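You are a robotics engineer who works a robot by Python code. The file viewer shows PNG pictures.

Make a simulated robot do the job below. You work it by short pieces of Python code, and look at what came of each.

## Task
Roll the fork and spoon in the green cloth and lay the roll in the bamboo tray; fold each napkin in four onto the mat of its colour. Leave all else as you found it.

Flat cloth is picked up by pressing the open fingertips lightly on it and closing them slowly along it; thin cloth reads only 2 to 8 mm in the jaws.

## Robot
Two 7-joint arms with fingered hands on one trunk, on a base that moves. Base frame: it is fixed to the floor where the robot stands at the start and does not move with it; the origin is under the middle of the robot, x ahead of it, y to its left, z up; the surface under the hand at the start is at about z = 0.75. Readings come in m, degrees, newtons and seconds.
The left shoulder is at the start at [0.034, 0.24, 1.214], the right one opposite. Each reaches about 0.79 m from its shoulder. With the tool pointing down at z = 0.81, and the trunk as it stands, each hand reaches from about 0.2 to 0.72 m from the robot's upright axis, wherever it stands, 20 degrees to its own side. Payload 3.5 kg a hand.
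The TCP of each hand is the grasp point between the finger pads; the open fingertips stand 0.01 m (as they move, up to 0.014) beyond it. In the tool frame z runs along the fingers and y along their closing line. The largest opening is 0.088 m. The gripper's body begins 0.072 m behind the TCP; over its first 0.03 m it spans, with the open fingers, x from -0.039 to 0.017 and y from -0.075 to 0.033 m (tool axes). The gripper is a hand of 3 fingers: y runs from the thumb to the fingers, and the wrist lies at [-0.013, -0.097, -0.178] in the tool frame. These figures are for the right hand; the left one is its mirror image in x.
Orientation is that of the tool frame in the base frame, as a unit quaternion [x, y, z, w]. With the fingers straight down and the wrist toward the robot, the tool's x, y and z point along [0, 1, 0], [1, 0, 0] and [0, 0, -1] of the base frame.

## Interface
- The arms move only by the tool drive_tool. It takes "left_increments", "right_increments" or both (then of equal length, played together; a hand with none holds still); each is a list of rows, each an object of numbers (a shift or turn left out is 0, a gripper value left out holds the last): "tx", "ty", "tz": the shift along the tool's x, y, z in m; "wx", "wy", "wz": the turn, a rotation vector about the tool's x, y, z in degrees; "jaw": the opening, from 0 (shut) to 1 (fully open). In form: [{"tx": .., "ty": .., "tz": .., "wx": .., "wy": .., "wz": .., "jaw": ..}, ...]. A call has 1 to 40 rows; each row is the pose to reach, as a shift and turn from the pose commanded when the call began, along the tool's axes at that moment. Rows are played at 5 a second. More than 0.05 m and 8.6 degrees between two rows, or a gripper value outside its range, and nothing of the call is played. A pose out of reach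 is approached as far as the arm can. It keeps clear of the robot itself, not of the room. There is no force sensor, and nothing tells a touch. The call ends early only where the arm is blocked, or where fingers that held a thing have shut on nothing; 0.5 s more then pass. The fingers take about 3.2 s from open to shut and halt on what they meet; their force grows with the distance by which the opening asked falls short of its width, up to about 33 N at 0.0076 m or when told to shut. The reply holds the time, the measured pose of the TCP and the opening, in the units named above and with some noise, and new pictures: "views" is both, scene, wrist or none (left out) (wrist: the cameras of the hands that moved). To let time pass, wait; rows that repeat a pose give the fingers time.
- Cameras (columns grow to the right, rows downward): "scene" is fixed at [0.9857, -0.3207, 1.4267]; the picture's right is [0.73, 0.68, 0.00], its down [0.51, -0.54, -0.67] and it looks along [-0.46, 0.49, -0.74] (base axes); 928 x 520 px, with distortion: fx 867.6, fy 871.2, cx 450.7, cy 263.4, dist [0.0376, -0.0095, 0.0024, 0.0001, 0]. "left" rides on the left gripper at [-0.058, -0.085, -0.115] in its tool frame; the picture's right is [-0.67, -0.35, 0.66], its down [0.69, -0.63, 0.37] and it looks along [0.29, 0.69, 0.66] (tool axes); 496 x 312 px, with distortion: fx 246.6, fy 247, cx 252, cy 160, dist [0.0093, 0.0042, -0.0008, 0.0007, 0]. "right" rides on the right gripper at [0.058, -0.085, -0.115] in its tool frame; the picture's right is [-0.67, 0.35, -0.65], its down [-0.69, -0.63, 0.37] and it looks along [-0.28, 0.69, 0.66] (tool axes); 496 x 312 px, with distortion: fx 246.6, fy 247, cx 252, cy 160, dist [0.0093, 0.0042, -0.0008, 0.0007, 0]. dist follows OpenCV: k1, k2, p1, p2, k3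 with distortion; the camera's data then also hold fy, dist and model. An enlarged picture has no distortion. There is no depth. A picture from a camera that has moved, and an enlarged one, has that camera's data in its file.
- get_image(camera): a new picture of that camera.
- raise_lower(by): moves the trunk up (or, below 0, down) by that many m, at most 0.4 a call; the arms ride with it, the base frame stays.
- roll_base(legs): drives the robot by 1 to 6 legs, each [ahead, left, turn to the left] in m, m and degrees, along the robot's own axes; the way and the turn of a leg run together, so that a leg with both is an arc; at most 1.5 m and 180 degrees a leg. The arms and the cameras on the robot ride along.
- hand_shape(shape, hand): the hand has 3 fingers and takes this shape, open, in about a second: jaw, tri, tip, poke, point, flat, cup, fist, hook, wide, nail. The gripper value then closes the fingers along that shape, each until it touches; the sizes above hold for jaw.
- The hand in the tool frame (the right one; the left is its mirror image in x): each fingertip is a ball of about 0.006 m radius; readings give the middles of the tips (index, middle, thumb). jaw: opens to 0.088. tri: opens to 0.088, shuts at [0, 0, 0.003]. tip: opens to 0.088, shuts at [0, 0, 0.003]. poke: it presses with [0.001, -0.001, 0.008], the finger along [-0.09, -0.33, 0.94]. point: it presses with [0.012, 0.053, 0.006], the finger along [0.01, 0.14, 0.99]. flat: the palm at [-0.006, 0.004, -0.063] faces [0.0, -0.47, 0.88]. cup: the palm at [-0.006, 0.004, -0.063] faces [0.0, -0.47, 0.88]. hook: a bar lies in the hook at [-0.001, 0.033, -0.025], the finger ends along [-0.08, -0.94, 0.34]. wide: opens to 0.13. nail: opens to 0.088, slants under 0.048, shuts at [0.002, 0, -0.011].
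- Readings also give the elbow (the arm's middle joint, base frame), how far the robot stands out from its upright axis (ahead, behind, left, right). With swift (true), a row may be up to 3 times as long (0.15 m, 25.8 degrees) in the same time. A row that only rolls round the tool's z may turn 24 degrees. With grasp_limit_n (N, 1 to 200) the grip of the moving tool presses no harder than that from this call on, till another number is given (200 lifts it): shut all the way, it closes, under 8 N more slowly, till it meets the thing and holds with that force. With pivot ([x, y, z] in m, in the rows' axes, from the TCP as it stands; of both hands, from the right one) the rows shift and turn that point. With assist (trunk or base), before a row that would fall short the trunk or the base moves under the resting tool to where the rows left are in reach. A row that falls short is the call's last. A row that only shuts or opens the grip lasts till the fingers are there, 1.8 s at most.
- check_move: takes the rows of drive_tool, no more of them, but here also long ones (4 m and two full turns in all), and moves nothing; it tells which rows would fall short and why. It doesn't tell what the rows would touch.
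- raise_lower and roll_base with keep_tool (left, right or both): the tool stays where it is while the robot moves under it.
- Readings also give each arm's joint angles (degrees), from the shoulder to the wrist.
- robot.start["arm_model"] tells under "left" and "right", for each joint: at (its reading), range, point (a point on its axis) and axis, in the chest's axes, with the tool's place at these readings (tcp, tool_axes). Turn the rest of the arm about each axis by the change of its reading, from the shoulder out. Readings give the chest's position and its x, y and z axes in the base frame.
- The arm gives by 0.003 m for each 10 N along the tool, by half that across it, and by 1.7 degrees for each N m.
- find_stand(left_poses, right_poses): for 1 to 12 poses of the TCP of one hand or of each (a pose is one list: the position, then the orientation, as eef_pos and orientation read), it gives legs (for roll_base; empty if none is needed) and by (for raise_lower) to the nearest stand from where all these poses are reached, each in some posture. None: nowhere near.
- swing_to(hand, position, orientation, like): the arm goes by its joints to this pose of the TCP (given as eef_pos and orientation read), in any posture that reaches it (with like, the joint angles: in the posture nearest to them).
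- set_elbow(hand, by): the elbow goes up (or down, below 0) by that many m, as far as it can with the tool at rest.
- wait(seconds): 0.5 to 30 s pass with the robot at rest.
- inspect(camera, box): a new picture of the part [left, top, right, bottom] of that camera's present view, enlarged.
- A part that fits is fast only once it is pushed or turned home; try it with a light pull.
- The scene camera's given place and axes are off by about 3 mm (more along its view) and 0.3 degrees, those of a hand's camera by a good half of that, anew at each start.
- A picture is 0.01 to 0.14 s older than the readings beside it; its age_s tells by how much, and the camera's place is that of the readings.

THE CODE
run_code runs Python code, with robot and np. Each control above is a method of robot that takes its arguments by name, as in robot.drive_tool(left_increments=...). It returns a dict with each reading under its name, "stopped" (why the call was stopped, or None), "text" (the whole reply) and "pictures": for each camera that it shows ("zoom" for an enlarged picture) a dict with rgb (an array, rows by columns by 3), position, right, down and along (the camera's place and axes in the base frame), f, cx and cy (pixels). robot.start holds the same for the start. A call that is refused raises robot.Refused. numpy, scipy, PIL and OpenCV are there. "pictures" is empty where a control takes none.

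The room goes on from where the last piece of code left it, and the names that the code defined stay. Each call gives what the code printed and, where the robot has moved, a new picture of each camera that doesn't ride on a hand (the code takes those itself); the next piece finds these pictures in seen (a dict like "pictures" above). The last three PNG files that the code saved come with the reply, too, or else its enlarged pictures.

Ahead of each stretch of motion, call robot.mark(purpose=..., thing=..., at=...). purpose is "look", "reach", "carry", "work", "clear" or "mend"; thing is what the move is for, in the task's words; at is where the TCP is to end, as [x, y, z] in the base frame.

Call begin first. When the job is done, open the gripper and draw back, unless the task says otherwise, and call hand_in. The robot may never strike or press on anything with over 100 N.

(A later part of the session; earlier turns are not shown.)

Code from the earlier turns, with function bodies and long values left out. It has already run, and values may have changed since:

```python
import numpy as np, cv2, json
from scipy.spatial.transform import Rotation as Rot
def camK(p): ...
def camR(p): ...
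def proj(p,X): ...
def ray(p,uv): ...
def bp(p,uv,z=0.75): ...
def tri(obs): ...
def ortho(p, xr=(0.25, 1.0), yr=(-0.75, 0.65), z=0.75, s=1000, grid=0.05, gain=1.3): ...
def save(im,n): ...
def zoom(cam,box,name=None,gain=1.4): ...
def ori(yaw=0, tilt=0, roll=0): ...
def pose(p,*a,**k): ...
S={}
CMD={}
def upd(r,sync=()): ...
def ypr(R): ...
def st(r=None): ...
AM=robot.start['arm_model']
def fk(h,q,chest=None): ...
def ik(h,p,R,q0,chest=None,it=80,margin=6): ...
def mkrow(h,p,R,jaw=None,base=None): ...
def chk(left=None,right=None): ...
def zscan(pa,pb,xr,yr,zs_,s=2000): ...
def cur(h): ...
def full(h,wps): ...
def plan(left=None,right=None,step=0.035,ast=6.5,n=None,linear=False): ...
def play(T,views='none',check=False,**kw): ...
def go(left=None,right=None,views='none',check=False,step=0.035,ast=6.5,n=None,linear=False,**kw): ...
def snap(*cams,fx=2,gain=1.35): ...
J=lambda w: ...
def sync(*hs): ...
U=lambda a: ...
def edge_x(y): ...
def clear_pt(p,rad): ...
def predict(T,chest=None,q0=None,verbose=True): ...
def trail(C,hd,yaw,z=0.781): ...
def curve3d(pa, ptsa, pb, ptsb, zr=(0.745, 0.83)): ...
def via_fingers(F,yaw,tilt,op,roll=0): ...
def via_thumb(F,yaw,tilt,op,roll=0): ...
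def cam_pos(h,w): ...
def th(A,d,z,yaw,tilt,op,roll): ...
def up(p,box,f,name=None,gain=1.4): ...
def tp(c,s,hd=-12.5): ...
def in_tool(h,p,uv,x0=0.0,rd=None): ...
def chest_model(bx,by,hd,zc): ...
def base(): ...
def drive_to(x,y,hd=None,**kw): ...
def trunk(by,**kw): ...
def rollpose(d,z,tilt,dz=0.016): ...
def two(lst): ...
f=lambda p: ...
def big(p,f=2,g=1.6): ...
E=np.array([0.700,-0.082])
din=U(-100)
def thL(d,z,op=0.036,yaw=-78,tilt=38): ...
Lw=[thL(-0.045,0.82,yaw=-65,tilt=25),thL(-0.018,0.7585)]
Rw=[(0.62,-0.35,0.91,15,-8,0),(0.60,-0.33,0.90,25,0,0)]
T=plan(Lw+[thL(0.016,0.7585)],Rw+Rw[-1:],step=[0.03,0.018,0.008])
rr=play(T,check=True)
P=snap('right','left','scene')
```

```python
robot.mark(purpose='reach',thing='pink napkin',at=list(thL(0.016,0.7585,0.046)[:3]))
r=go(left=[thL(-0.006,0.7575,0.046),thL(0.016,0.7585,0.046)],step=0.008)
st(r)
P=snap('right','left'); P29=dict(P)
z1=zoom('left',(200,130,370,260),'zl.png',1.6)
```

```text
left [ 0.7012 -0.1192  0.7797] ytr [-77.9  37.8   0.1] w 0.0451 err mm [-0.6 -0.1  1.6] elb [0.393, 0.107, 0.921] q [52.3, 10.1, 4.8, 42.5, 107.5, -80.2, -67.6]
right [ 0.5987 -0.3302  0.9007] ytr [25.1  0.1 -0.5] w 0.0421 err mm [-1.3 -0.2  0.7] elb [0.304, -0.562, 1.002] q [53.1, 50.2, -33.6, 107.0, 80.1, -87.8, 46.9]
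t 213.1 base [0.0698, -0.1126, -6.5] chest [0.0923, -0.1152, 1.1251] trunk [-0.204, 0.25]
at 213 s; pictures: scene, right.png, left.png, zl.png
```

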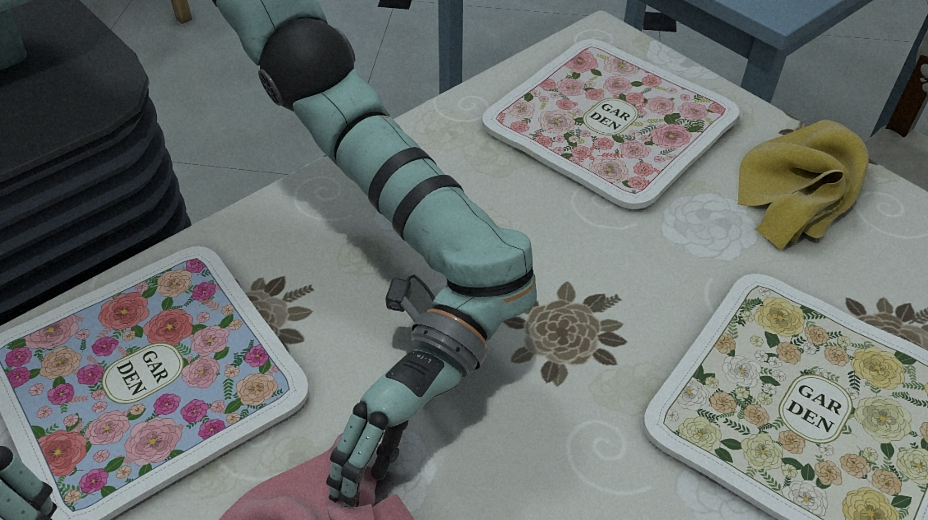

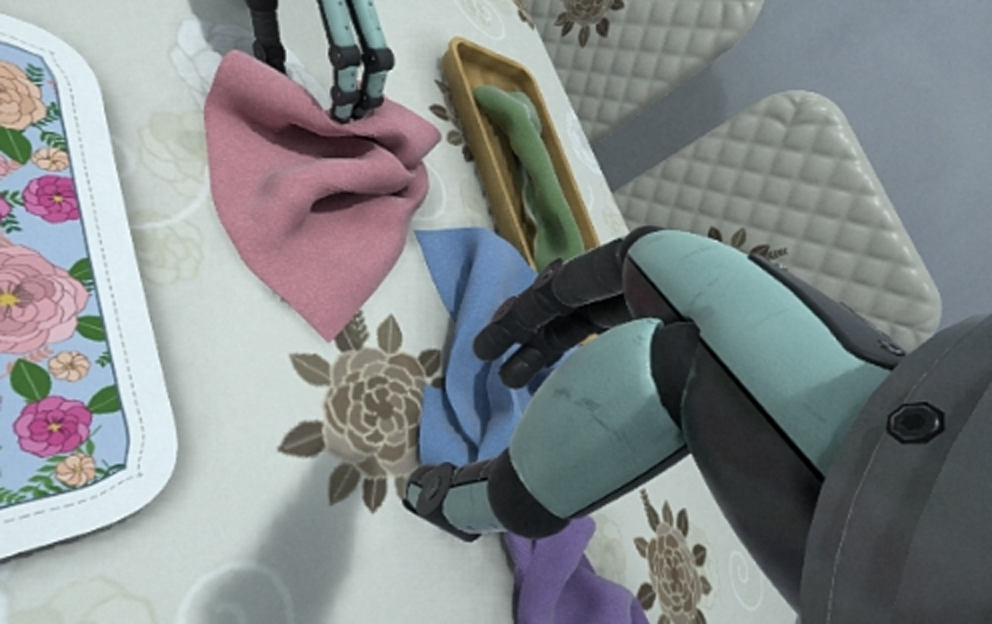

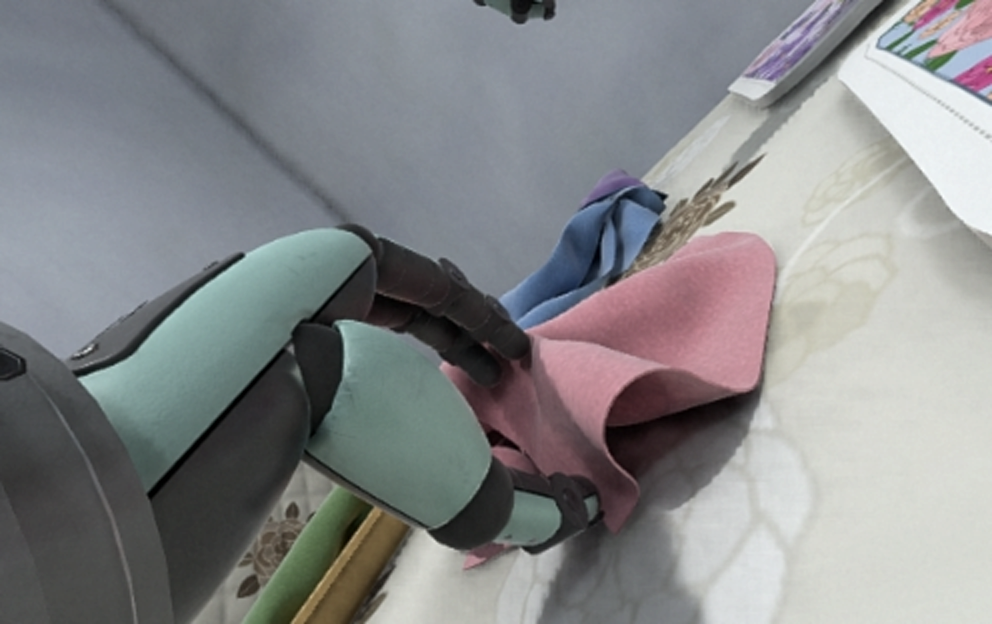

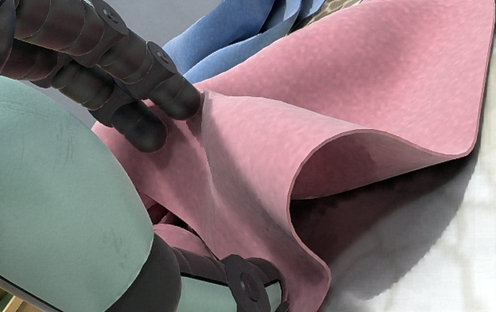

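```python
zs=zoom('scene',(260,410,450,520),'zs.png',1.7)
z1=zoom('left',(215,215,345,300),'zl.png',1.8)
z2=zoom('right',(100,10,230,100),'zr.png',1.5)
for uv in [(470,565),(610,530),(635,490),(750,390),(610,420),(660,370)]:
    print(uv,[bp(P['left'],np.array(uv)/2,z).round(4) for z in (0.753,0.765,0.78)])
```

```text
(470, 565) [array([ 0.7583, -0.1081,  0.753 ]), array([ 0.7321, -0.0873,  0.765 ]), array([ 0.6992, -0.0614,  0.78  ])]
(610, 530) [array([ 0.6892, -0.0872,  0.753 ]), array([ 0.6757, -0.0703,  0.765 ]), array([ 0.6588, -0.0492,  0.78  ])]
(635, 490) [array([ 0.6815, -0.0961,  0.753 ]), array([ 0.6694, -0.0776,  0.765 ]), array([ 0.6543, -0.0544,  0.78  ])]
(750, 390) [array([ 0.6458, -0.1069,  0.753 ]), array([ 0.6403, -0.0864,  0.765 ]), array([ 0.6334, -0.0608,  0.78  ])]
(610, 420) [array([ 0.6945, -0.1377,  0.753 ]), array([ 0.68  , -0.1115,  0.765 ]), array([ 0.6619, -0.0788,  0.78  ])]
(660, 370) [array([ 0.6726, -0.1468,  0.753 ]), array([ 0.6621, -0.1189,  0.765 ]), array([ 0.6491, -0.0841,  0.78  ])]
at 213 s; pictures: zs.png, zl.png, zr.png
```

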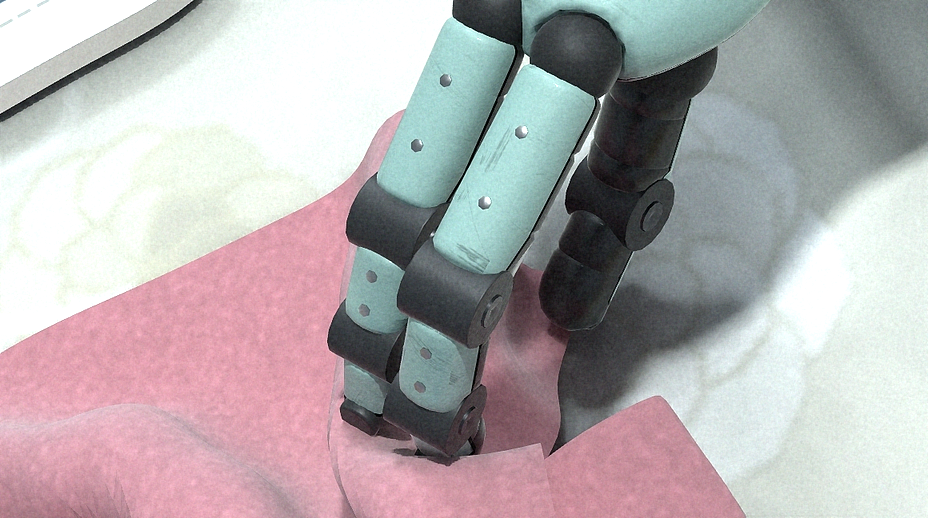

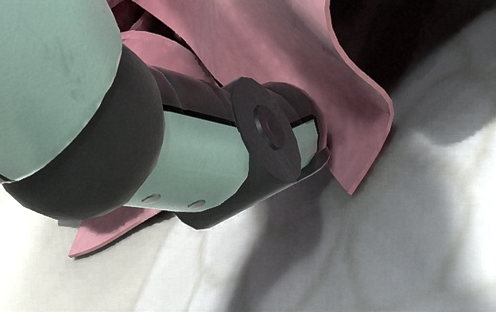

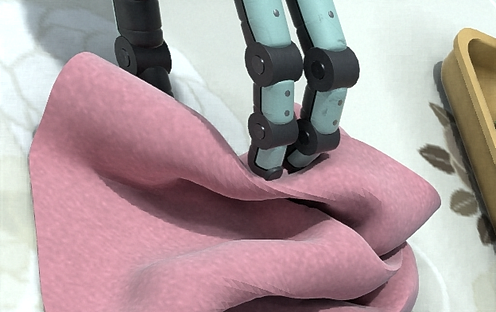

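```python
pa=np.array([(750,390),(700,383),(665,370),(640,372),(618,392),(607,420),(612,455),(637,490)])/2
pb=np.array([(207,130),(205,105),(215,75),(228,52),(240,50),(260,60),(285,75)])/2
curve3d(P['left'],pa,P['right'],pb)
print(tri([(P['left'],(305,266)),(zs,(505,262))]))
print(tri([(P['left'],(235,283)),(zs,(660,397))]))
print(tri([(P['right'],(116,25)),(zs,(400,112))]))
print('thumb',np.array(S['left_eef_pos'])+Rot.from_quat(S['left_orientation']).apply(S['left_fingertips'][2]))
print('fingers',np.array(S['left_eef_pos'])+Rot.from_quat(S['left_orientation']).apply(S['left_fingertips'][:2]))
```

```text
[375. 195.] [ 0.6467 -0.1103  0.751 ] 0.1
[350.  191.5] [ 0.6514 -0.102   0.764 ] 0.4
[332.5 185. ] [ 0.6542 -0.0999  0.7725] 0.1
[320. 186.] [ 0.6574 -0.0967  0.777 ] 0.1
[309. 196.] [ 0.6634 -0.0937  0.7775] 0.1
[303.5 210. ] [ 0.669  -0.0906  0.775 ] 0.1
[306.  227.5] [ 0.6718 -0.0854  0.77  ] 0.4
[318.5 245. ] [ 0.6713 -0.0811  0.7625] 0.1
(array([ 0.6834, -0.0942,  0.7531]), [19.166095933780433, 51.632730065329085])
(array([ 0.7264, -0.0954,  0.7645]), [18.70275273734366, 57.73600604783874])
(array([ 0.6556, -0.1027,  0.7863]), [0.8703680348089781, 4.461956779965266])
thumb [ 0.6971 -0.0978  0.7598]
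fingers [[ 0.7018 -0.1451  0.7949]
 [ 0.7154 -0.1405  0.7947]]
at 213 s; pictures: none, as the robot has not moved
```

```python
W=[via_thumb((0.696,-0.094,0.772),-78,38,0.056),via_thumb((0.672,-0.066,0.780),-60,38,0.056),via_thumb((0.640,-0.076,0.765),-40,38,0.056)]
T=plan(left=W,step=0.014); predict(T); r=play(T,check=True)
robot.mark(purpose='mend',thing='pink napkin',at=list(W[-1][:3]))
r=play(T); st(r)
P=snap('right','left'); P30=dict(P)
z1=zoom('left',(220,130,390,280),'zl.png',1.6)
```

```text
left min clear 0.037 row 8 elb [0.246 0.092 0.83 ] ikerr 0.0002 elbow angle 43..92 qend [ 22.  -2.   1.  92.  57. -47. -35.] elb end [0.246 0.092 0.83 ]
every row is in reach | rows 9
left [ 0.6589 -0.0924  0.7887] ytr [-40.3  38.   -0.1] w 0.0546 err mm [-0.9  0.2  1. ] elb [0.258, 0.145, 0.836] q [22.6, 9.7, -9.8, 92.6, 53.4, -37.7, -22.5]
right [ 0.5987 -0.3302  0.9007] ytr [25.1  0.1 -0.5] w 0.0421 err mm [-1.3 -0.2  0.7] elb [0.304, -0.562, 1.002] q [53.1, 50.1, -33.7, 106.7, 80.0, -87.6, 46.7]
t 215.9 base [0.0698, -0.1126, -6.5] chest [0.0912, -0.1151, 1.126] trunk [-0.204, 0.25]
at 216 s; pictures: scene, right.png, left.png, zl.png
```

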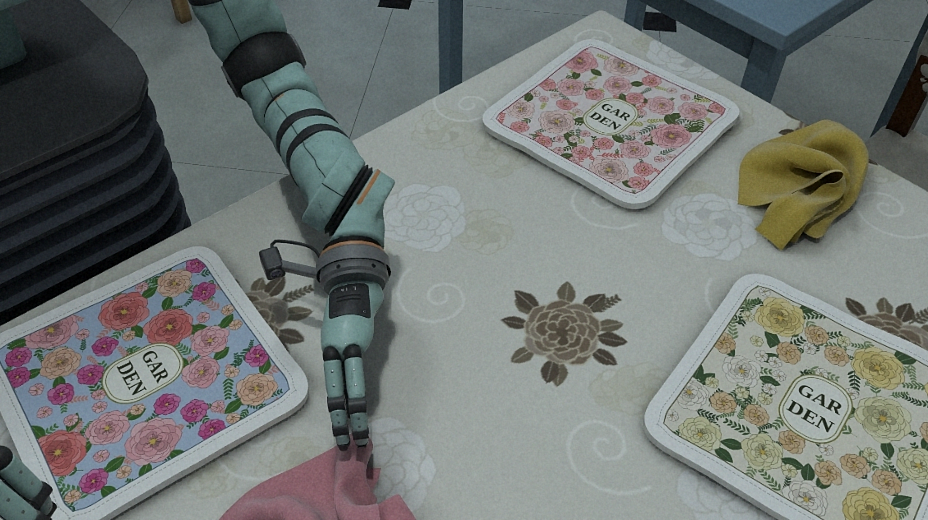

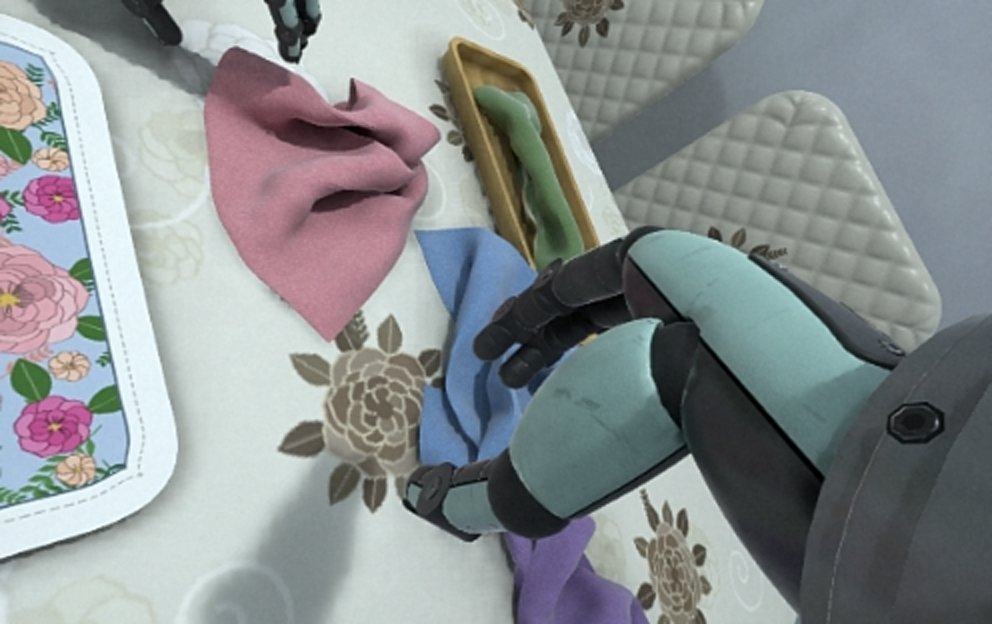

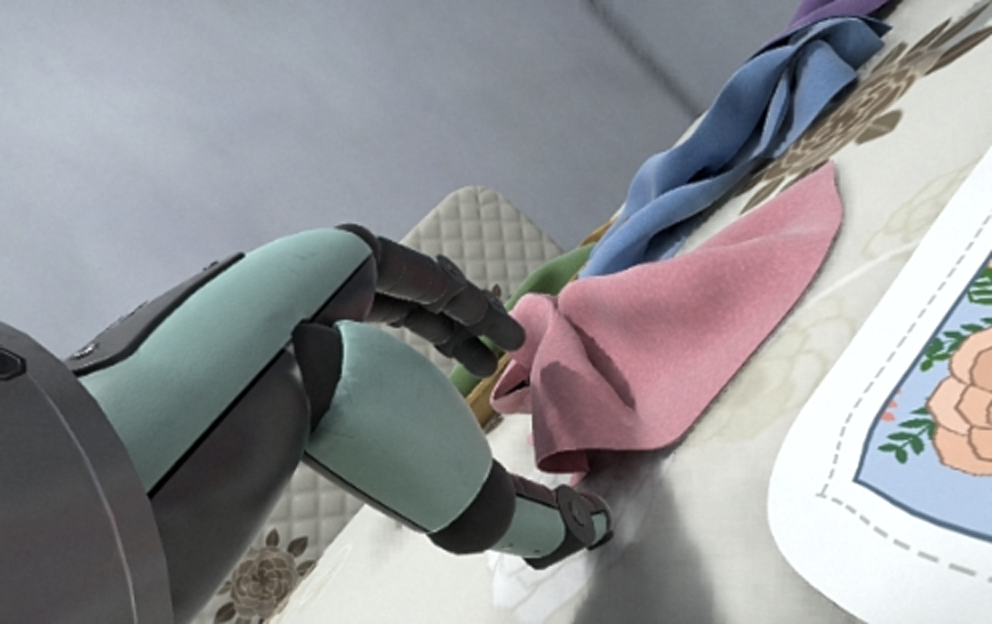

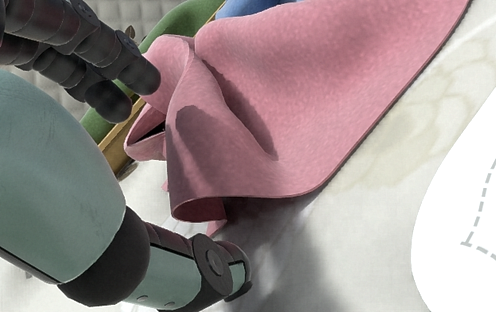

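```python
pa=np.array([(680,442),(650,450),(620,450),(590,449),(560,451),(545,458),(538,467),(560,472),(588,472)])/2
pb=np.array([(207,130),(205,100),(212,80),(222,58),(236,46),(248,52),(262,62),(285,75)])/2
curve3d(P['left'],pa,P['right'],pb)
zs=zoom('scene',(280,410,450,520),'zs.png',1.7)
z2=zoom('right',(90,10,220,100),'zr.png',1.5)
```

```text
[340. 221.] [ 0.646  -0.1137  0.748 ] 0.2
[325. 225.] [ 0.6489 -0.1062  0.7535] 0.3
[310. 225.] [ 0.6523 -0.1008  0.76  ] 0.2
[295.  224.5] [ 0.6563 -0.0959  0.7665] 0.2
[280.  225.5] [ 0.6618 -0.0906  0.772 ] 0.6
[272.5 229. ] [ 0.6679 -0.0873  0.7725] 0.6
[269.  233.5] [ 0.6768 -0.0857  0.7695] 0.1
[280. 236.] [ 0.6659 -0.0866  0.7665] 0.6
[294. 236.] [ 0.6596 -0.091   0.7615] 0.2
at 216 s; pictures: zs.png, zr.png
```

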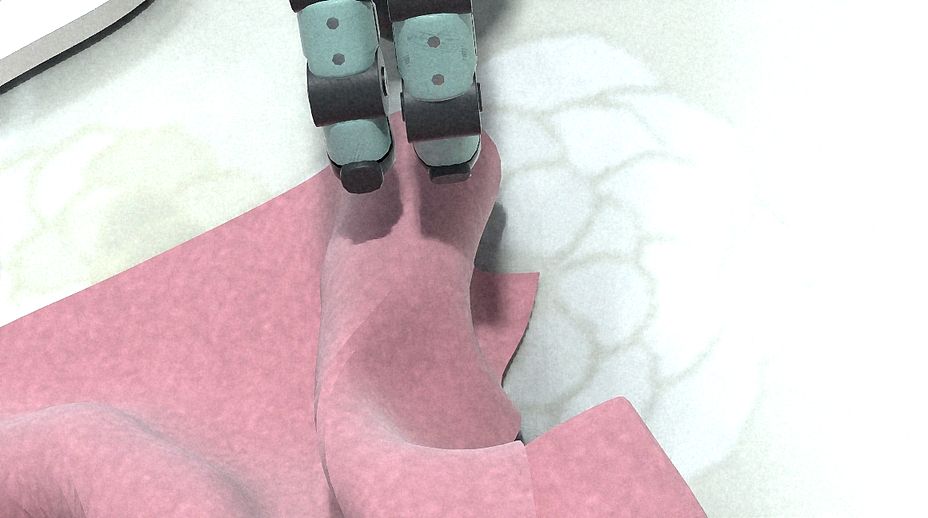

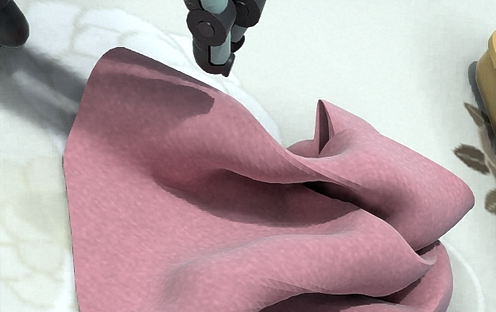

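```python
print('B',bp(zs,(538,272),0.753))
W=[via_thumb((0.648,-0.082,0.7595),-40,38,0.056),via_thumb((0.663,-0.096,0.7585),-39,38,0.054),via_thumb((0.681,-0.107,0.760),-34,38,0.048)]
robot.mark(purpose='reach',thing='pink napkin',at=list(W[-1][:3]))
r=go(left=W,step=0.008); st(r)
P=snap('right','left'); P31=dict(P)
zs=zoom('scene',(280,410,450,520),'zs.png',1.7)
```

```text
B [ 0.6881 -0.0915  0.753 ]
left [ 0.6994 -0.1193  0.7821] ytr [-34.2  37.9   0.2] w 0.048 err mm [-0.4  0.4  1.9] elb [0.291, 0.119, 0.847] q [29.8, 6.9, -12.6, 82.4, 36.1, -29.4, -10.5]
right [ 0.5988 -0.3306  0.9006] ytr [25.1  0.1 -0.5] w 0.0421 err mm [-1.2 -0.6  0.6] elb [0.304, -0.562, 1.002] q [53.1, 50.1, -33.6, 106.8, 80.0, -87.7, 46.8]
t 217.8 base [0.0698, -0.1126, -6.5] chest [0.0917, -0.1157, 1.1256] trunk [-0.204, 0.25]
at 218 s; pictures: scene, right.png, left.png, zs.png
```

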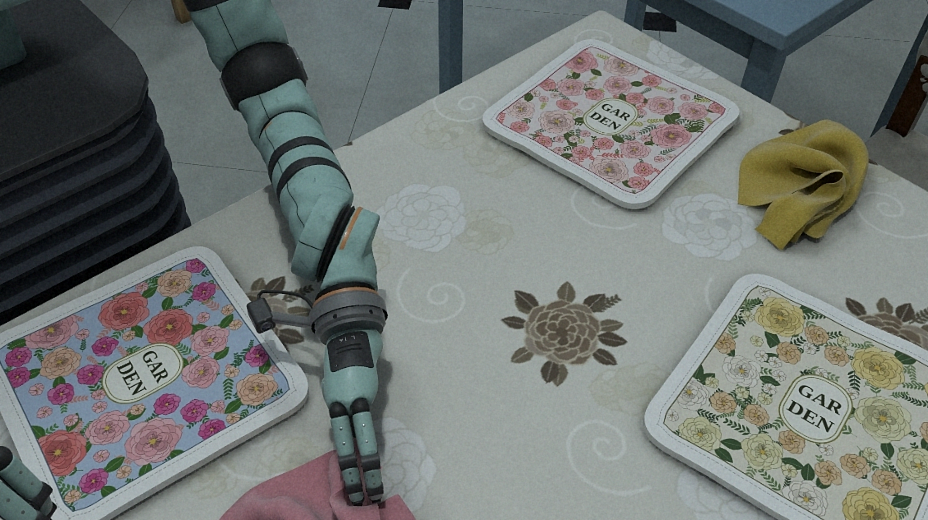

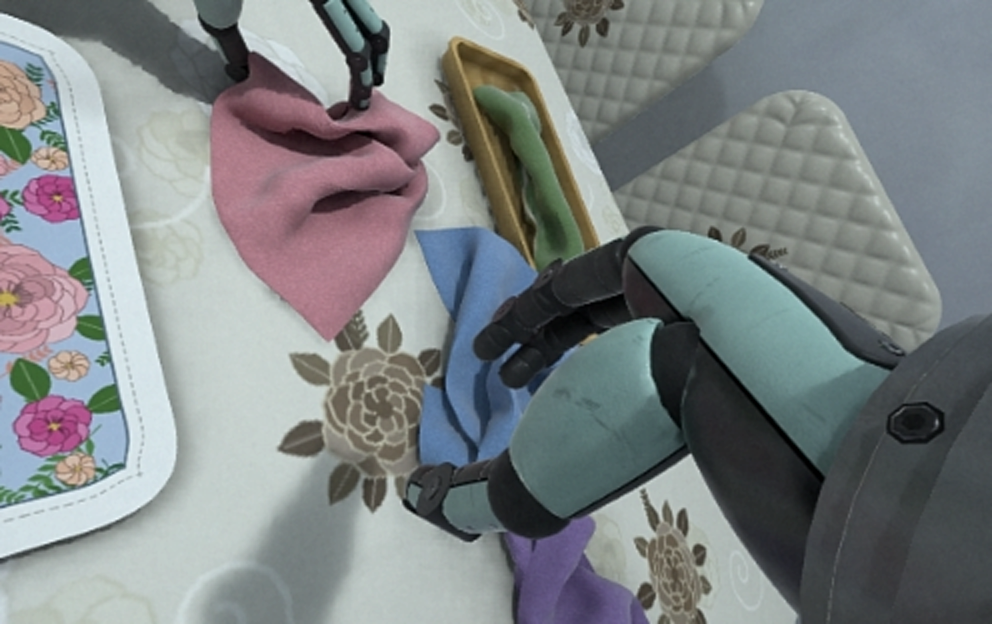

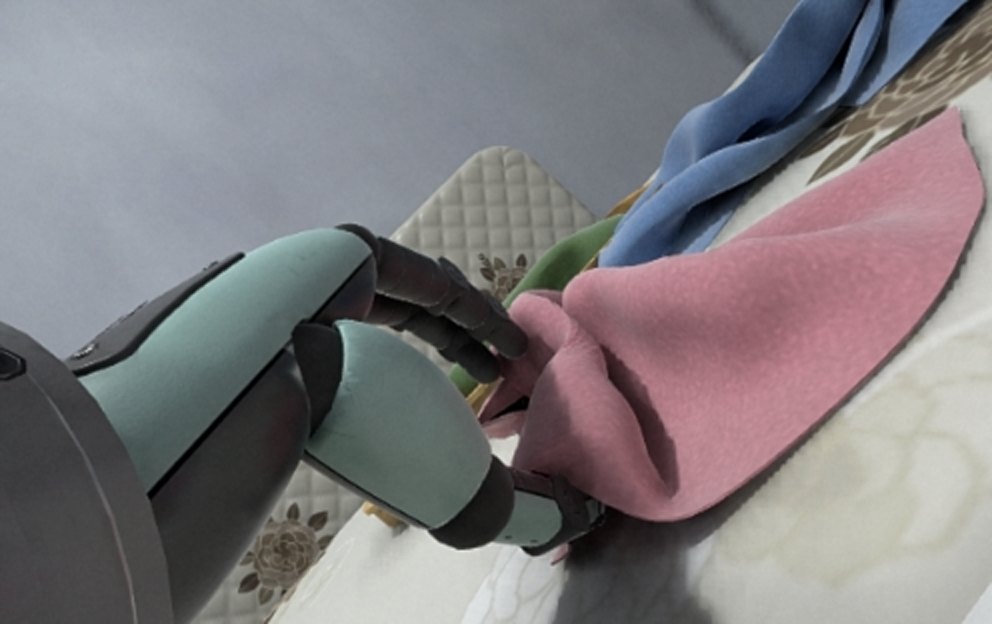

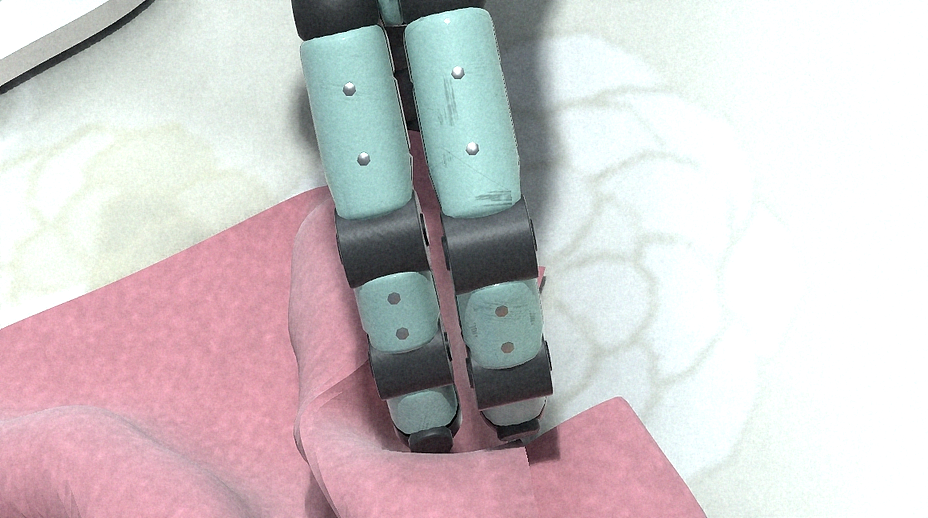

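```python
W=[via_thumb((0.682,-0.107,0.772),-34,38,0.036),via_thumb((0.682,-0.107,0.786),-34,38,0.012),via_thumb((0.682,-0.107,0.79),-34,38,0.0)]
W.append(W[-1])
robot.mark(purpose='reach',thing='pink napkin',at=list(W[-1][:3]))
r=go(left=W,n=[3,5,3,3],grasp_limit_n=15); st(r)
P=snap('right','left'); P32=dict(P)
zs=zoom('scene',(280,390,450,520),'zs.png',1.7)
```

```text
left [ 0.6849 -0.1084  0.7967] ytr [-34.2  37.9   0.3] w 0.0001 err mm [-0.2  0.7  1.2] elb [0.287, 0.148, 0.847] q [28.1, 12.4, -17.2, 89.3, 31.1, -31.4, 1.9]
right [ 0.5987 -0.3302  0.9007] ytr [25.1  0.1 -0.5] w 0.0421 err mm [-1.3 -0.2  0.7] elb [0.304, -0.562, 1.002] q [53.1, 50.1, -33.6, 106.8, 80.0, -87.7, 46.7]
t 221.1 base [0.0698, -0.1126, -6.5] chest [0.0914, -0.1151, 1.1258] trunk [-0.204, 0.25]
at 221 s; pictures: scene, right.png, left.png, zs.png
```

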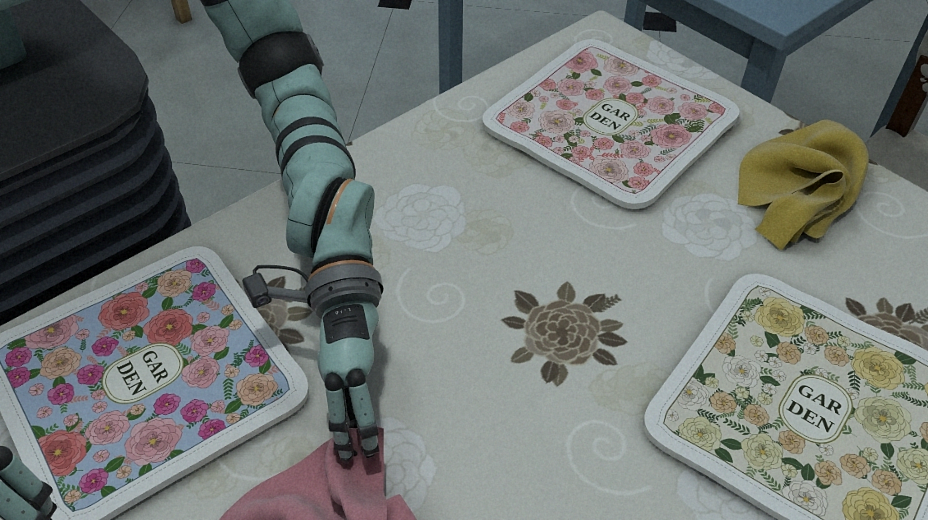

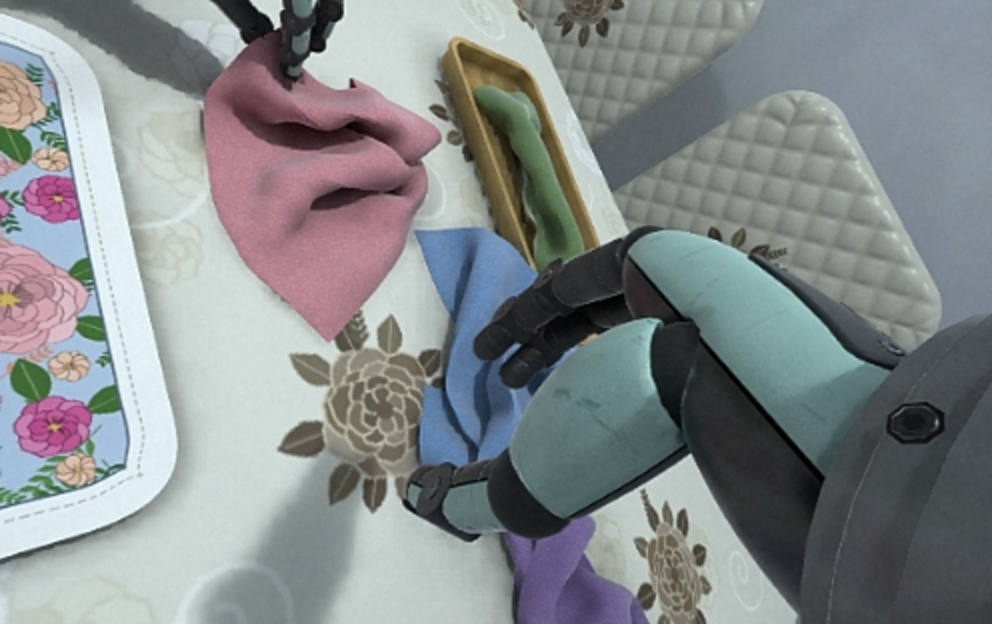

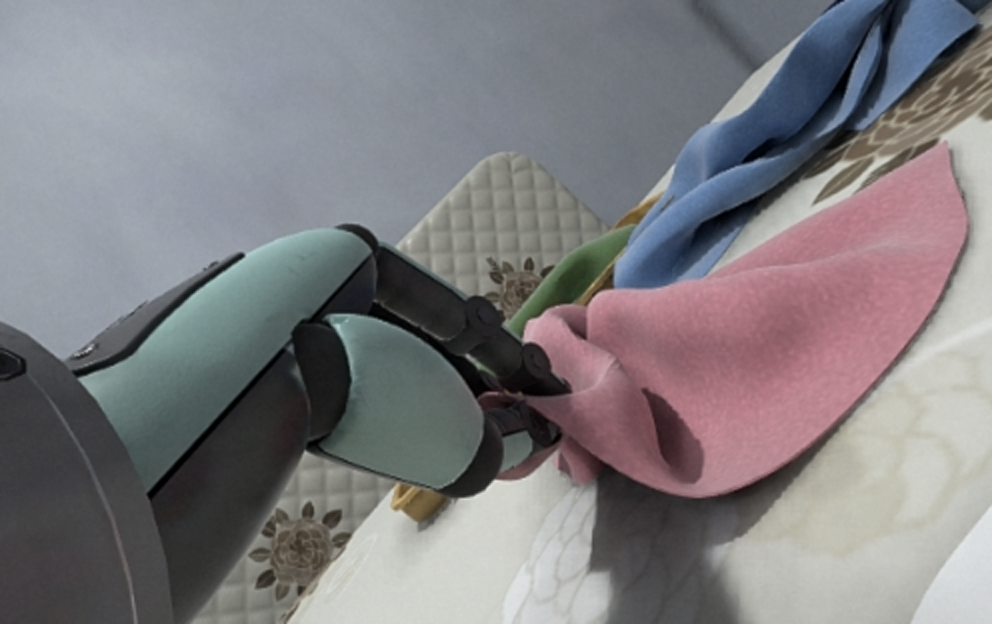

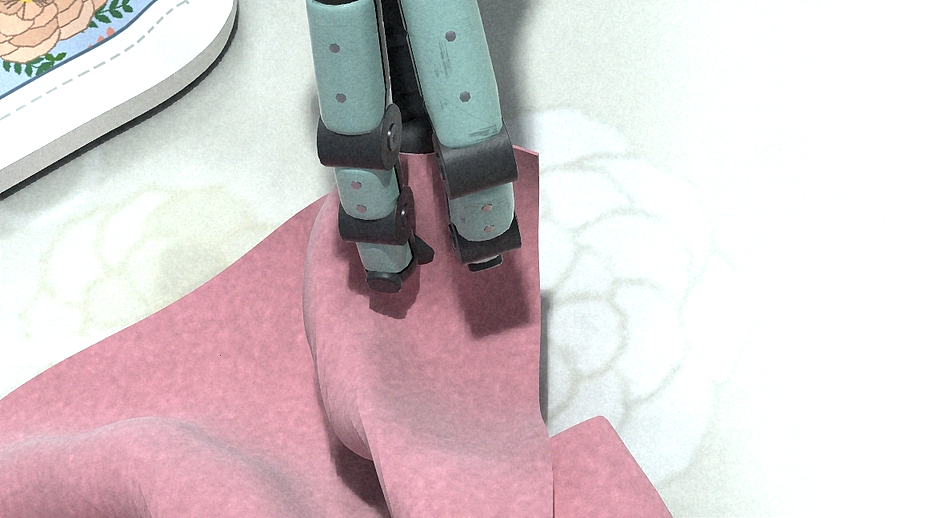

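```python
for h in AM: print(h,AM[h]['range'],AM[h]['at'],np.round(AM[h]['point'],3).tolist(),np.round(AM[h]['axis'],2).tolist())
print(S['left_joint angles'],S['right_joint angles'])
def iks(h,w,chest,n=24,seed=0,q0=None):
    rng=np.random.default_rng(seed); lim=np.array(AM[h]['range']); out=[]
    for k in range(n):
        q=np.array(S[h+'_joint angles'] if q0 is None else q0)+(rng.normal(0,35,7) if k else 0)
        q,e=ik(h,w[:3],ori(*w[3:6]),np.clip(q,lim[:,0]+7,lim[:,1]-7),chest,it=60)
        if e<1e-3:
            m=np.minimum(q-lim[:,0],lim[:,1]-q).min(); out.append((m,q.round(0),fk(h,q,chest)[2][3].round(3)))
    out.sort(key=lambda a:-a[0]); return out
ch=chest_model(0,0,0,1.22)
for h,w in [('left',(0.58,0.0,1.03,-90,0,0)),('left',(0.58,0.0,1.03,-90,25,0)),('left',(0.58,0.07,0.78,-90,-20,0)),('left',(0.58,-0.07,0.78,-90,30,0)),
            ('right',(0.35,0.0,1.03,90,0,0)),('right',(0.35,0.0,1.03,90,25,0)),('right',(0.35,0.07,0.78,90,30,0)),('right',(0.35,-0.07,0.78,90,-20,0)),
            ('right',(0.35,0.0,1.03,-90,0,0)),('right',(0.35,0.0,0.78,-90,20,0))]:
    o=iks(h,w,ch,12); print(h,w,len(o),o[:1])
```

```text
left [[-66.0, 170.0], [-23.0, 147.0], [-147.0, 147.0], [2.0, 144.0], [-164.0, 164.0], [-164.0, 164.0], [-172.0, 172.0]] [7.55, 16.08, -25.35, 130.36, 35.29, -115.17, 69.3] [[0.039, 0.173, 0.001], [0.041, 0.24, 0.001], [0.053, 0.265, -0.085], [0.107, 0.31, -0.286], [0.181, 0.26, -0.25], [0.297, 0.159, -0.131], [0.333, 0.159, -0.173]] [[0.0, -0.96, -0.3], [0.99, -0.04, 0.13], [-0.13, -0.27, 0.95], [-0.43, -0.85, -0.3], [-0.6, 0.52, -0.61], [-0.94, -0.3, -0.16], [-0.66, 0.0, 0.75]]
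right [[-66.0, 170.0], [-23.0, 147.0], [-147.0, 147.0], [2.0, 144.0], [-164.0, 164.0], [-164.0, 164.0], [-172.0, 172.0]] [-2.28, -8.16, -11.5, 131.1, 21.19, -108.0, 37.2] [[0.039, -0.173, 0.001], [0.038, -0.241, 0.001], [0.035, -0.228, -0.088], [0.056, -0.192, -0.297], [0.143, -0.182, -0.26], [0.292, -0.173, -0.134], [0.328, -0.173, -0.176]] [[-0.0, -0.96, 0.3], [-1.0, 0.01, 0.04], [-0.03, 0.14, -0.99], [0.18, -0.97, -0.15], [0.76, 0.05, 0.64], [0.72, -0.69, -0.03], [0.66, -0.0, -0.75]]
[28.1, 12.4, -17.2, 89.3, 31.1, -31.4, 1.9] [53.1, 50.1, -33.6, 106.8, 80.0, -87.7, 46.7]
left (0.58, 0.0, 1.03, -90, 0, 0) 12 [(np.float64(49.49814467886135), array([ 94.,  29., -88.,  51., -65.,  70.,  99.]), array([0.358, 0.258, 1.248]))]
left (0.58, 0.0, 1.03, -90, 25, 0) 12 [(np.float64(52.88529630690333), array([ 81.,  34., -76.,  55., -48.,  63.,  83.]), array([0.348, 0.306, 1.195]))]
left (0.58, 0.07, 0.78, -90, -20, 0) 0 []
left (0.58, -0.07, 0.78, -90, 30, 0) 0 []
right (0.35, 0.0, 1.03, 90, 0, 0) 12 [(np.float64(24.04561174280505), array([  45.,   18.,  -28.,  120.,  109., -124.,   29.]), array([ 0.266, -0.289,  1.017]))]
right (0.35, 0.0, 1.03, 90, 25, 0) 12 [(np.float64(21.854915103762977), array([  26.,    9.,  -13.,  122.,  106., -112.,    3.]), array([ 0.184, -0.27 ,  0.953]))]
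right (0.35, 0.07, 0.78, 90, 30, 0) 12 [(np.float64(52.46512520789703), array([ 54.,  29., -93.,  83.,  -7.,  17.,  48.]), array([ 0.282, -0.325,  1.049]))]
right (0.35, -0.07, 0.78, 90, -20, 0) 12 [(np.float64(43.93882972741811), array([ 30.,  25., -49., 100.,  75., -98.,  -3.]), array([ 0.196, -0.334,  0.975]))]
right (0.35, 0.0, 1.03, -90, 0, 0) 2 [(np.float64(7.622617922672276), array([ 110.,   16.,  -94.,   96.,  156., -131., -125.]), array([ 0.344, -0.171,  1.311]))]
right (0.35, 0.0, 0.78, -90, 20, 0) 0 []
at 221 s; pictures: none, as the robot has not moved
```

```python
def tst(ch,L,n=6):
    for h,w in L:
        o=iks(h,w,ch,n); print(' ',h,w,len(o),[(round(a[0]),a[1].astype(int).tolist(),a[2].tolist()) for a in o[:1]])
for zc in (1.125,1.16):
    print(zc); ch=chest_model(0,0,0,zc)
    tst(ch,[('left',(0.58,0.0,1.05,-90,0,0)),('left',(0.58,0.07,0.78,-90,-20,0)),('left',(0.58,-0.07,0.78,-90,30,0)),('left',(0.58,0.07,0.78,-90,0,0)),
            ('right',(0.35,0.0,1.05,90,0,0)),('right',(0.35,0.07,0.78,90,30,0)),('right',(0.35,-0.07,0.78,90,-20,0)),
            ('left',(0.58,0.05,1.08,-90,0,45)),('left',(0.58,0.05,1.08,-90,0,-45)),('right',(0.52,0.05,0.84,90,0,70)),('right',(0.52,0.05,0.84,90,0,-70))])
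print(ori(-90,0,45).apply([0,0,1]),ori(90,0,70).apply([0,0,1]))
```

```text
1.125
  left (0.58, 0.0, 1.05, -90, 0, 0) 6 [(38, [90, 28, -38, 63, 126, -106, -6], [0.389, 0.265, 1.115])]
  left (0.58, 0.07, 0.78, -90, -20, 0) 6 [(51, [80, 28, -72, 57, 113, -79, -27], [0.374, 0.276, 1.044])]
  left (0.58, -0.07, 0.78, -90, 30, 0) 6 [(33, [82, 17, -101, 35, -8, 58, 53], [0.371, 0.219, 1.026])]
  left (0.58, 0.07, 0.78, -90, 0, 0) 6 [(49, [66, 30, -51, 59, 115, -78, -41], [0.347, 0.311, 0.994])]
  right (0.35, 0.0, 1.05, 90, 0, 0) 6 [(20, [71, 27, -25, 124, 128, -124, 49], [0.362, -0.295, 1.02])]
  right (0.35, 0.07, 0.78, 90, 30, 0) 6 [(37, [25, 20, -39, 107, 88, -62, -34], [0.173, -0.315, 0.844])]
  right (0.35, -0.07, 0.78, 90, -20, 0) 6 [(25, [35, 26, -40, 119, 91, -125, 20], [0.23, -0.333, 0.876])]
  left (0.58, 0.05, 1.08, -90, 0, 45) 6 [(38, [65, 19, -9, 106, 83, -113, -18], [0.349, 0.271, 0.982])]
  left (0.58, 0.05, 1.08, -90, 0, -45) 0 []
  right (0.52, 0.05, 0.84, 90, 0, 70) 0 []
  right (0.52, 0.05, 0.84, 90, 0, -70) 6 [(38, [39, 22, -54, 106, 1, -48, -17], [0.24, -0.306, 0.874])]
1.16
  left (0.58, 0.0, 1.05, -90, 0, 0) 6 [(41, [86, 26, -40, 59, 123, -102, -12], [0.374, 0.261, 1.138])]
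  left (0.58, 0.07, 0.78, -90, -20, 0) 6 [(41, [77, 21, -76, 43, 117, -74, -37], [0.36, 0.243, 1.069])]
  left (0.58, -0.07, 0.78, -90, 30, 0) 0 []
  left (0.58, 0.07, 0.78, -90, 0, 0) 6 [(43, [65, 24, -52, 45, 117, -75, -51], [0.337, 0.28, 1.026])]
  right (0.35, 0.0, 1.05, 90, 0, 0) 6 [(21, [62, 24, -26, 123, 122, -125, 44], [0.332, -0.294, 1.021])]
  right (0.35, 0.07, 0.78, 90, 30, 0) 6 [(45, [32, 28, -54, 99, 96, -42, -45], [0.207, -0.343, 0.912])]
  right (0.35, -0.07, 0.78, 90, -20, 0) 6 [(32, [32, 25, -43, 112, 83, -115, 10], [0.21, -0.333, 0.91])]
  left (0.58, 0.05, 1.08, -90, 0, 45) 6 [(40, [58, 18, -11, 104, 78, -105, -25], [0.323, 0.276, 1.0])]
  left (0.58, 0.05, 1.08, -90, 0, -45) 0 []
  right (0.52, 0.05, 0.84, 90, 0, 70) 0 []
  right (0.52, 0.05, 0.84, 90, 0, -70) 6 [(45, [47, 26, -68, 99, -11, -45, 8], [0.268, -0.318, 0.947])]
[ 0.7071  0.     -0.7071] [-0.9397  0.     -0.342 ]
at 221 s; pictures: none, as the robot has not moved
```

```python
WL=[(0.680,-0.095,0.90,-55,26,10,0),(0.655,-0.04,1.085,-95,0,38,0)]
WR=[(0.54,-0.27,0.90,48,0,-20,J(0.045)),(0.485,-0.075,0.87,84,0,-62,J(0.05))]
T=plan(left=WL,right=WR,step=0.022,ast=5); predict(T); r=play(T,check=True)
if 'every row is in reach' in r['text']:
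    robot.mark(purpose='carry',thing='pink napkin',at=list(WL[-1][:3]))
    r=play(T); st(r)
    P=snap('right','left'); P33=dict(P)
```

```text
left min clear 0.048 row 0 elb [0.302 0.16  0.855] ikerr 0.0000 elbow angle 90..104 qend [ 70.  54. -26. 104. 103. -86. -21.] elb end [0.43  0.267 1.079]
right min clear 0.114 row 17 elb [ 0.337 -0.44   0.93 ] ikerr 0.0003 elbow angle 109..131 qend [ 55.  25. -76. 124.  12. -82.  20.] elb end [ 0.337 -0.44   0.93 ]
every row is in reach | rows 18
left [ 0.6538 -0.0396  1.0865] ytr [-95.2  -0.2  38.1] w 0.0002 err mm [-1.2  0.4  1.5] elb [0.428, 0.269, 1.082] q [70.0, 53.9, -26.3, 104.8, 103.3, -86.4, -20.0]
right [ 0.4838 -0.0739  0.8698] ytr [ 84.5  -0.4 -62.2] w 0.0482 err mm [-1.2  1.1 -0.2] elb [0.333, -0.439, 0.93] q [54.9, 24.4, -75.7, 124.0, 11.7, -82.7, 19.5]
t 225.9 base [0.0698, -0.1126, -6.5] chest [0.0915, -0.1138, 1.1263] trunk [-0.204, 0.25]
at 227 s; pictures: scene, right.png, left.png
```

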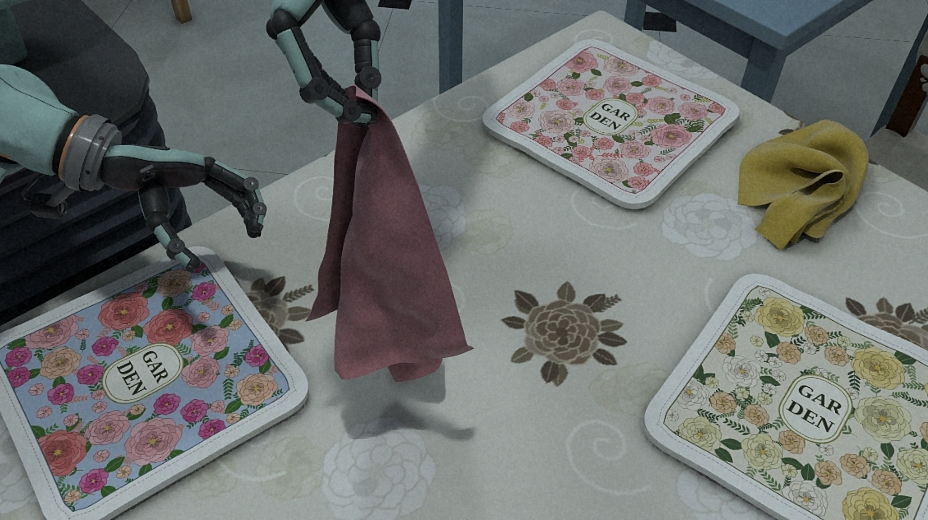

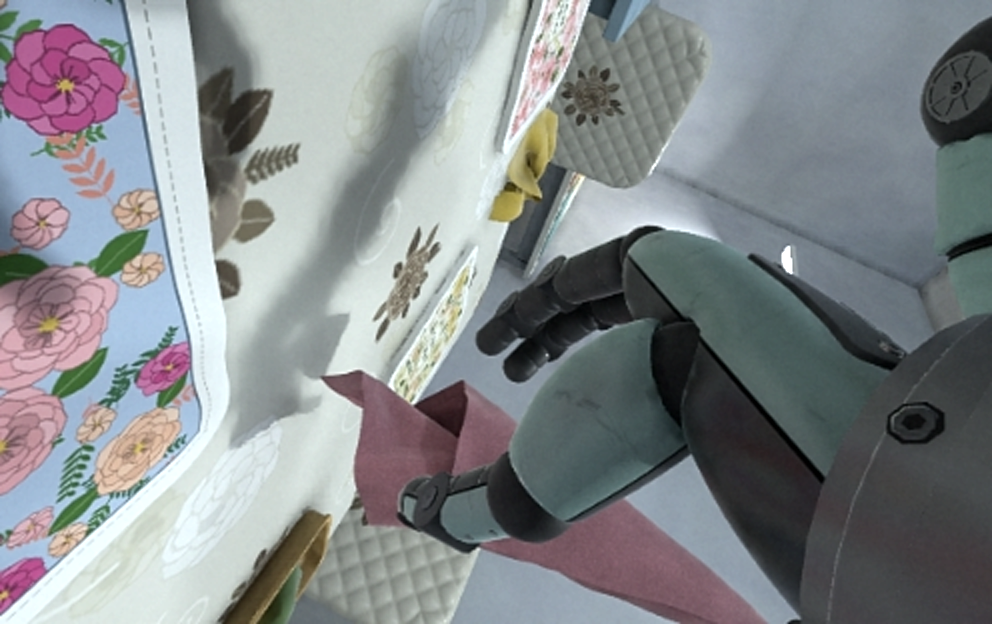

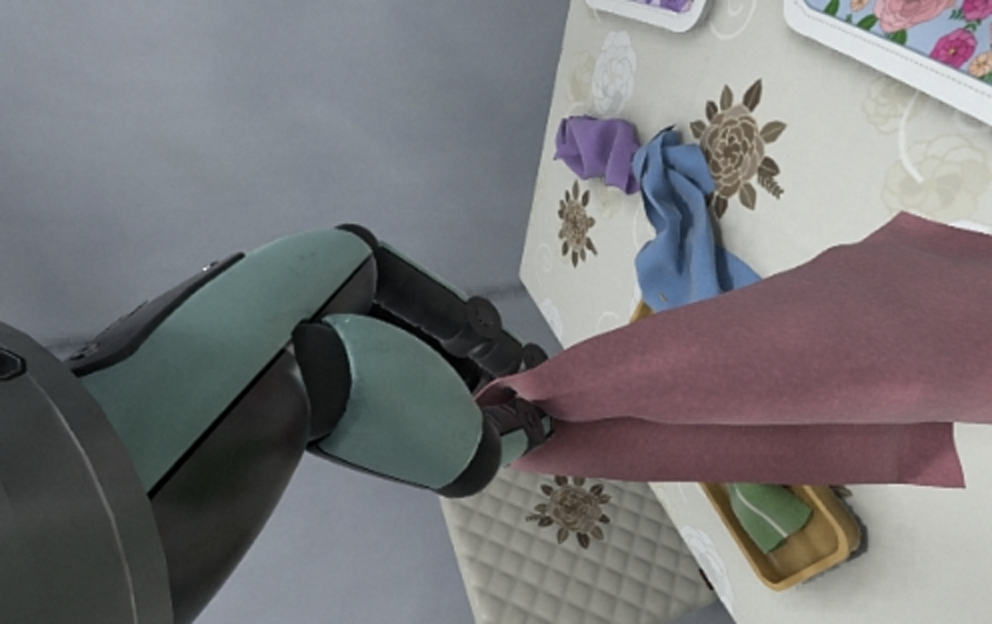

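```python
P=snap('right','left','scene'); P33=dict(P)
zs=zoom('scene',(240,220,540,420),'zs.png',2.0)
zt=zoom('scene',(280,50,440,170),'zt.png',2.0)
zr=zoom('right',(140,160,300,300),'zr.png',1.8)
for a in [(308,320),(473,348),(397,381),(340,380),(319,272)]:
  for b in [(322,378),(465,381),(360,371),(357,480),(368,523)]:
    X,e=tri([(P['scene'],a),(P['right'],np.array(b)/2)])
    if e[0]<14: print(a,b,X.round(3),np.round(e,1))
```

```text
(308, 320) (322, 378) [ 0.554 -0.054  0.799] [4.8 5.1]
(308, 320) (360, 371) [ 0.556 -0.049  0.808] [3.9 4. ]
(308, 320) (357, 480) [ 0.581 -0.074  0.835] [10.6 10.5]
(397, 381) (322, 378) [ 0.641 -0.023  0.765] [2.2 1.7]
(397, 381) (357, 480) [ 0.67  -0.054  0.817] [6.  4.2]
(397, 381) (368, 523) [ 0.682 -0.067  0.837] [11.   7.6]
(340, 380) (357, 480) [ 0.631 -0.075  0.819] [7.6 6.3]
(340, 380) (368, 523) [ 0.643 -0.085  0.837] [3.3 2.6]
(319, 272) (465, 381) [ 0.554 -0.029  0.853] [2.4 2.2]
at 229 s; pictures: zs.png, zt.png, zr.png
```

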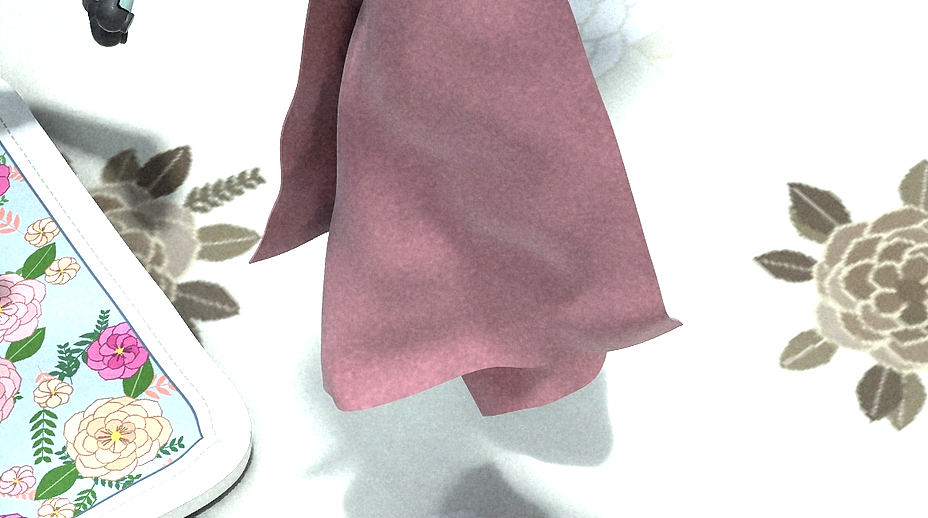

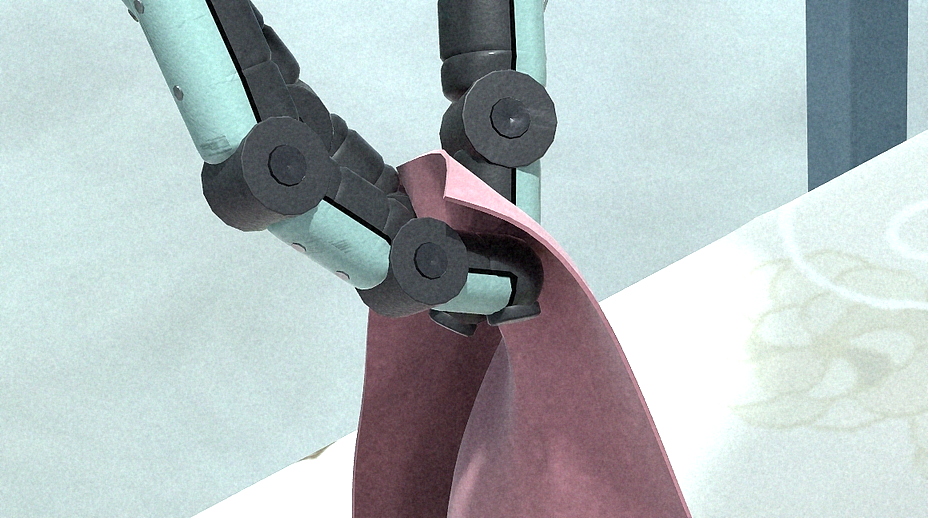

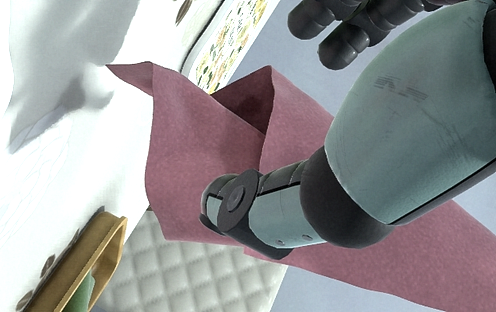

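```python
zl=zoom('left',(370,70,496,260),'zl.png',1.8)
for a,b in [((308,320),(903,212)),((473,348),(965,487))]:
    X,e=tri([(P['scene'],a),(P['left'],np.array(b)/2)]); print(X.round(4),np.round(e,1),'in right',proj(P['right'],X)*2, 'dist',np.linalg.norm(X-CMD['left'][0]))
# epipolar check of scene corner in right cam
for z in (0.82,0.84,0.86,0.88):
    X=bp(P['scene'],(308,320),z); print(z,X.round(3),proj(P['right'],X)*2,proj(P['left'],X)*2)
```

```text
[ 0.615  -0.0824  0.8839] [7.3 6.2] in right [450.1024 550.0605] dist 0.2093594818828681
[ 0.7198 -0.0027  0.8688] [7.5 7.2] in right [458.8258 468.2331] dist 0.2287915454404173
0.82 [ 0.566 -0.058  0.82 ] [365.7341 412.806 ] [1129.272    98.4269]
0.84 [ 0.58  -0.067  0.84 ] [392.5943 459.1482] [1048.6967  129.4785]
0.86 [ 0.594 -0.076  0.86 ] [418.4601 503.8318] [975.5985 157.6735]
0.88 [ 0.608 -0.084  0.88 ] [443.4018 546.9781] [908.5732 183.5422]
at 229 s; pictures: zl.png
```

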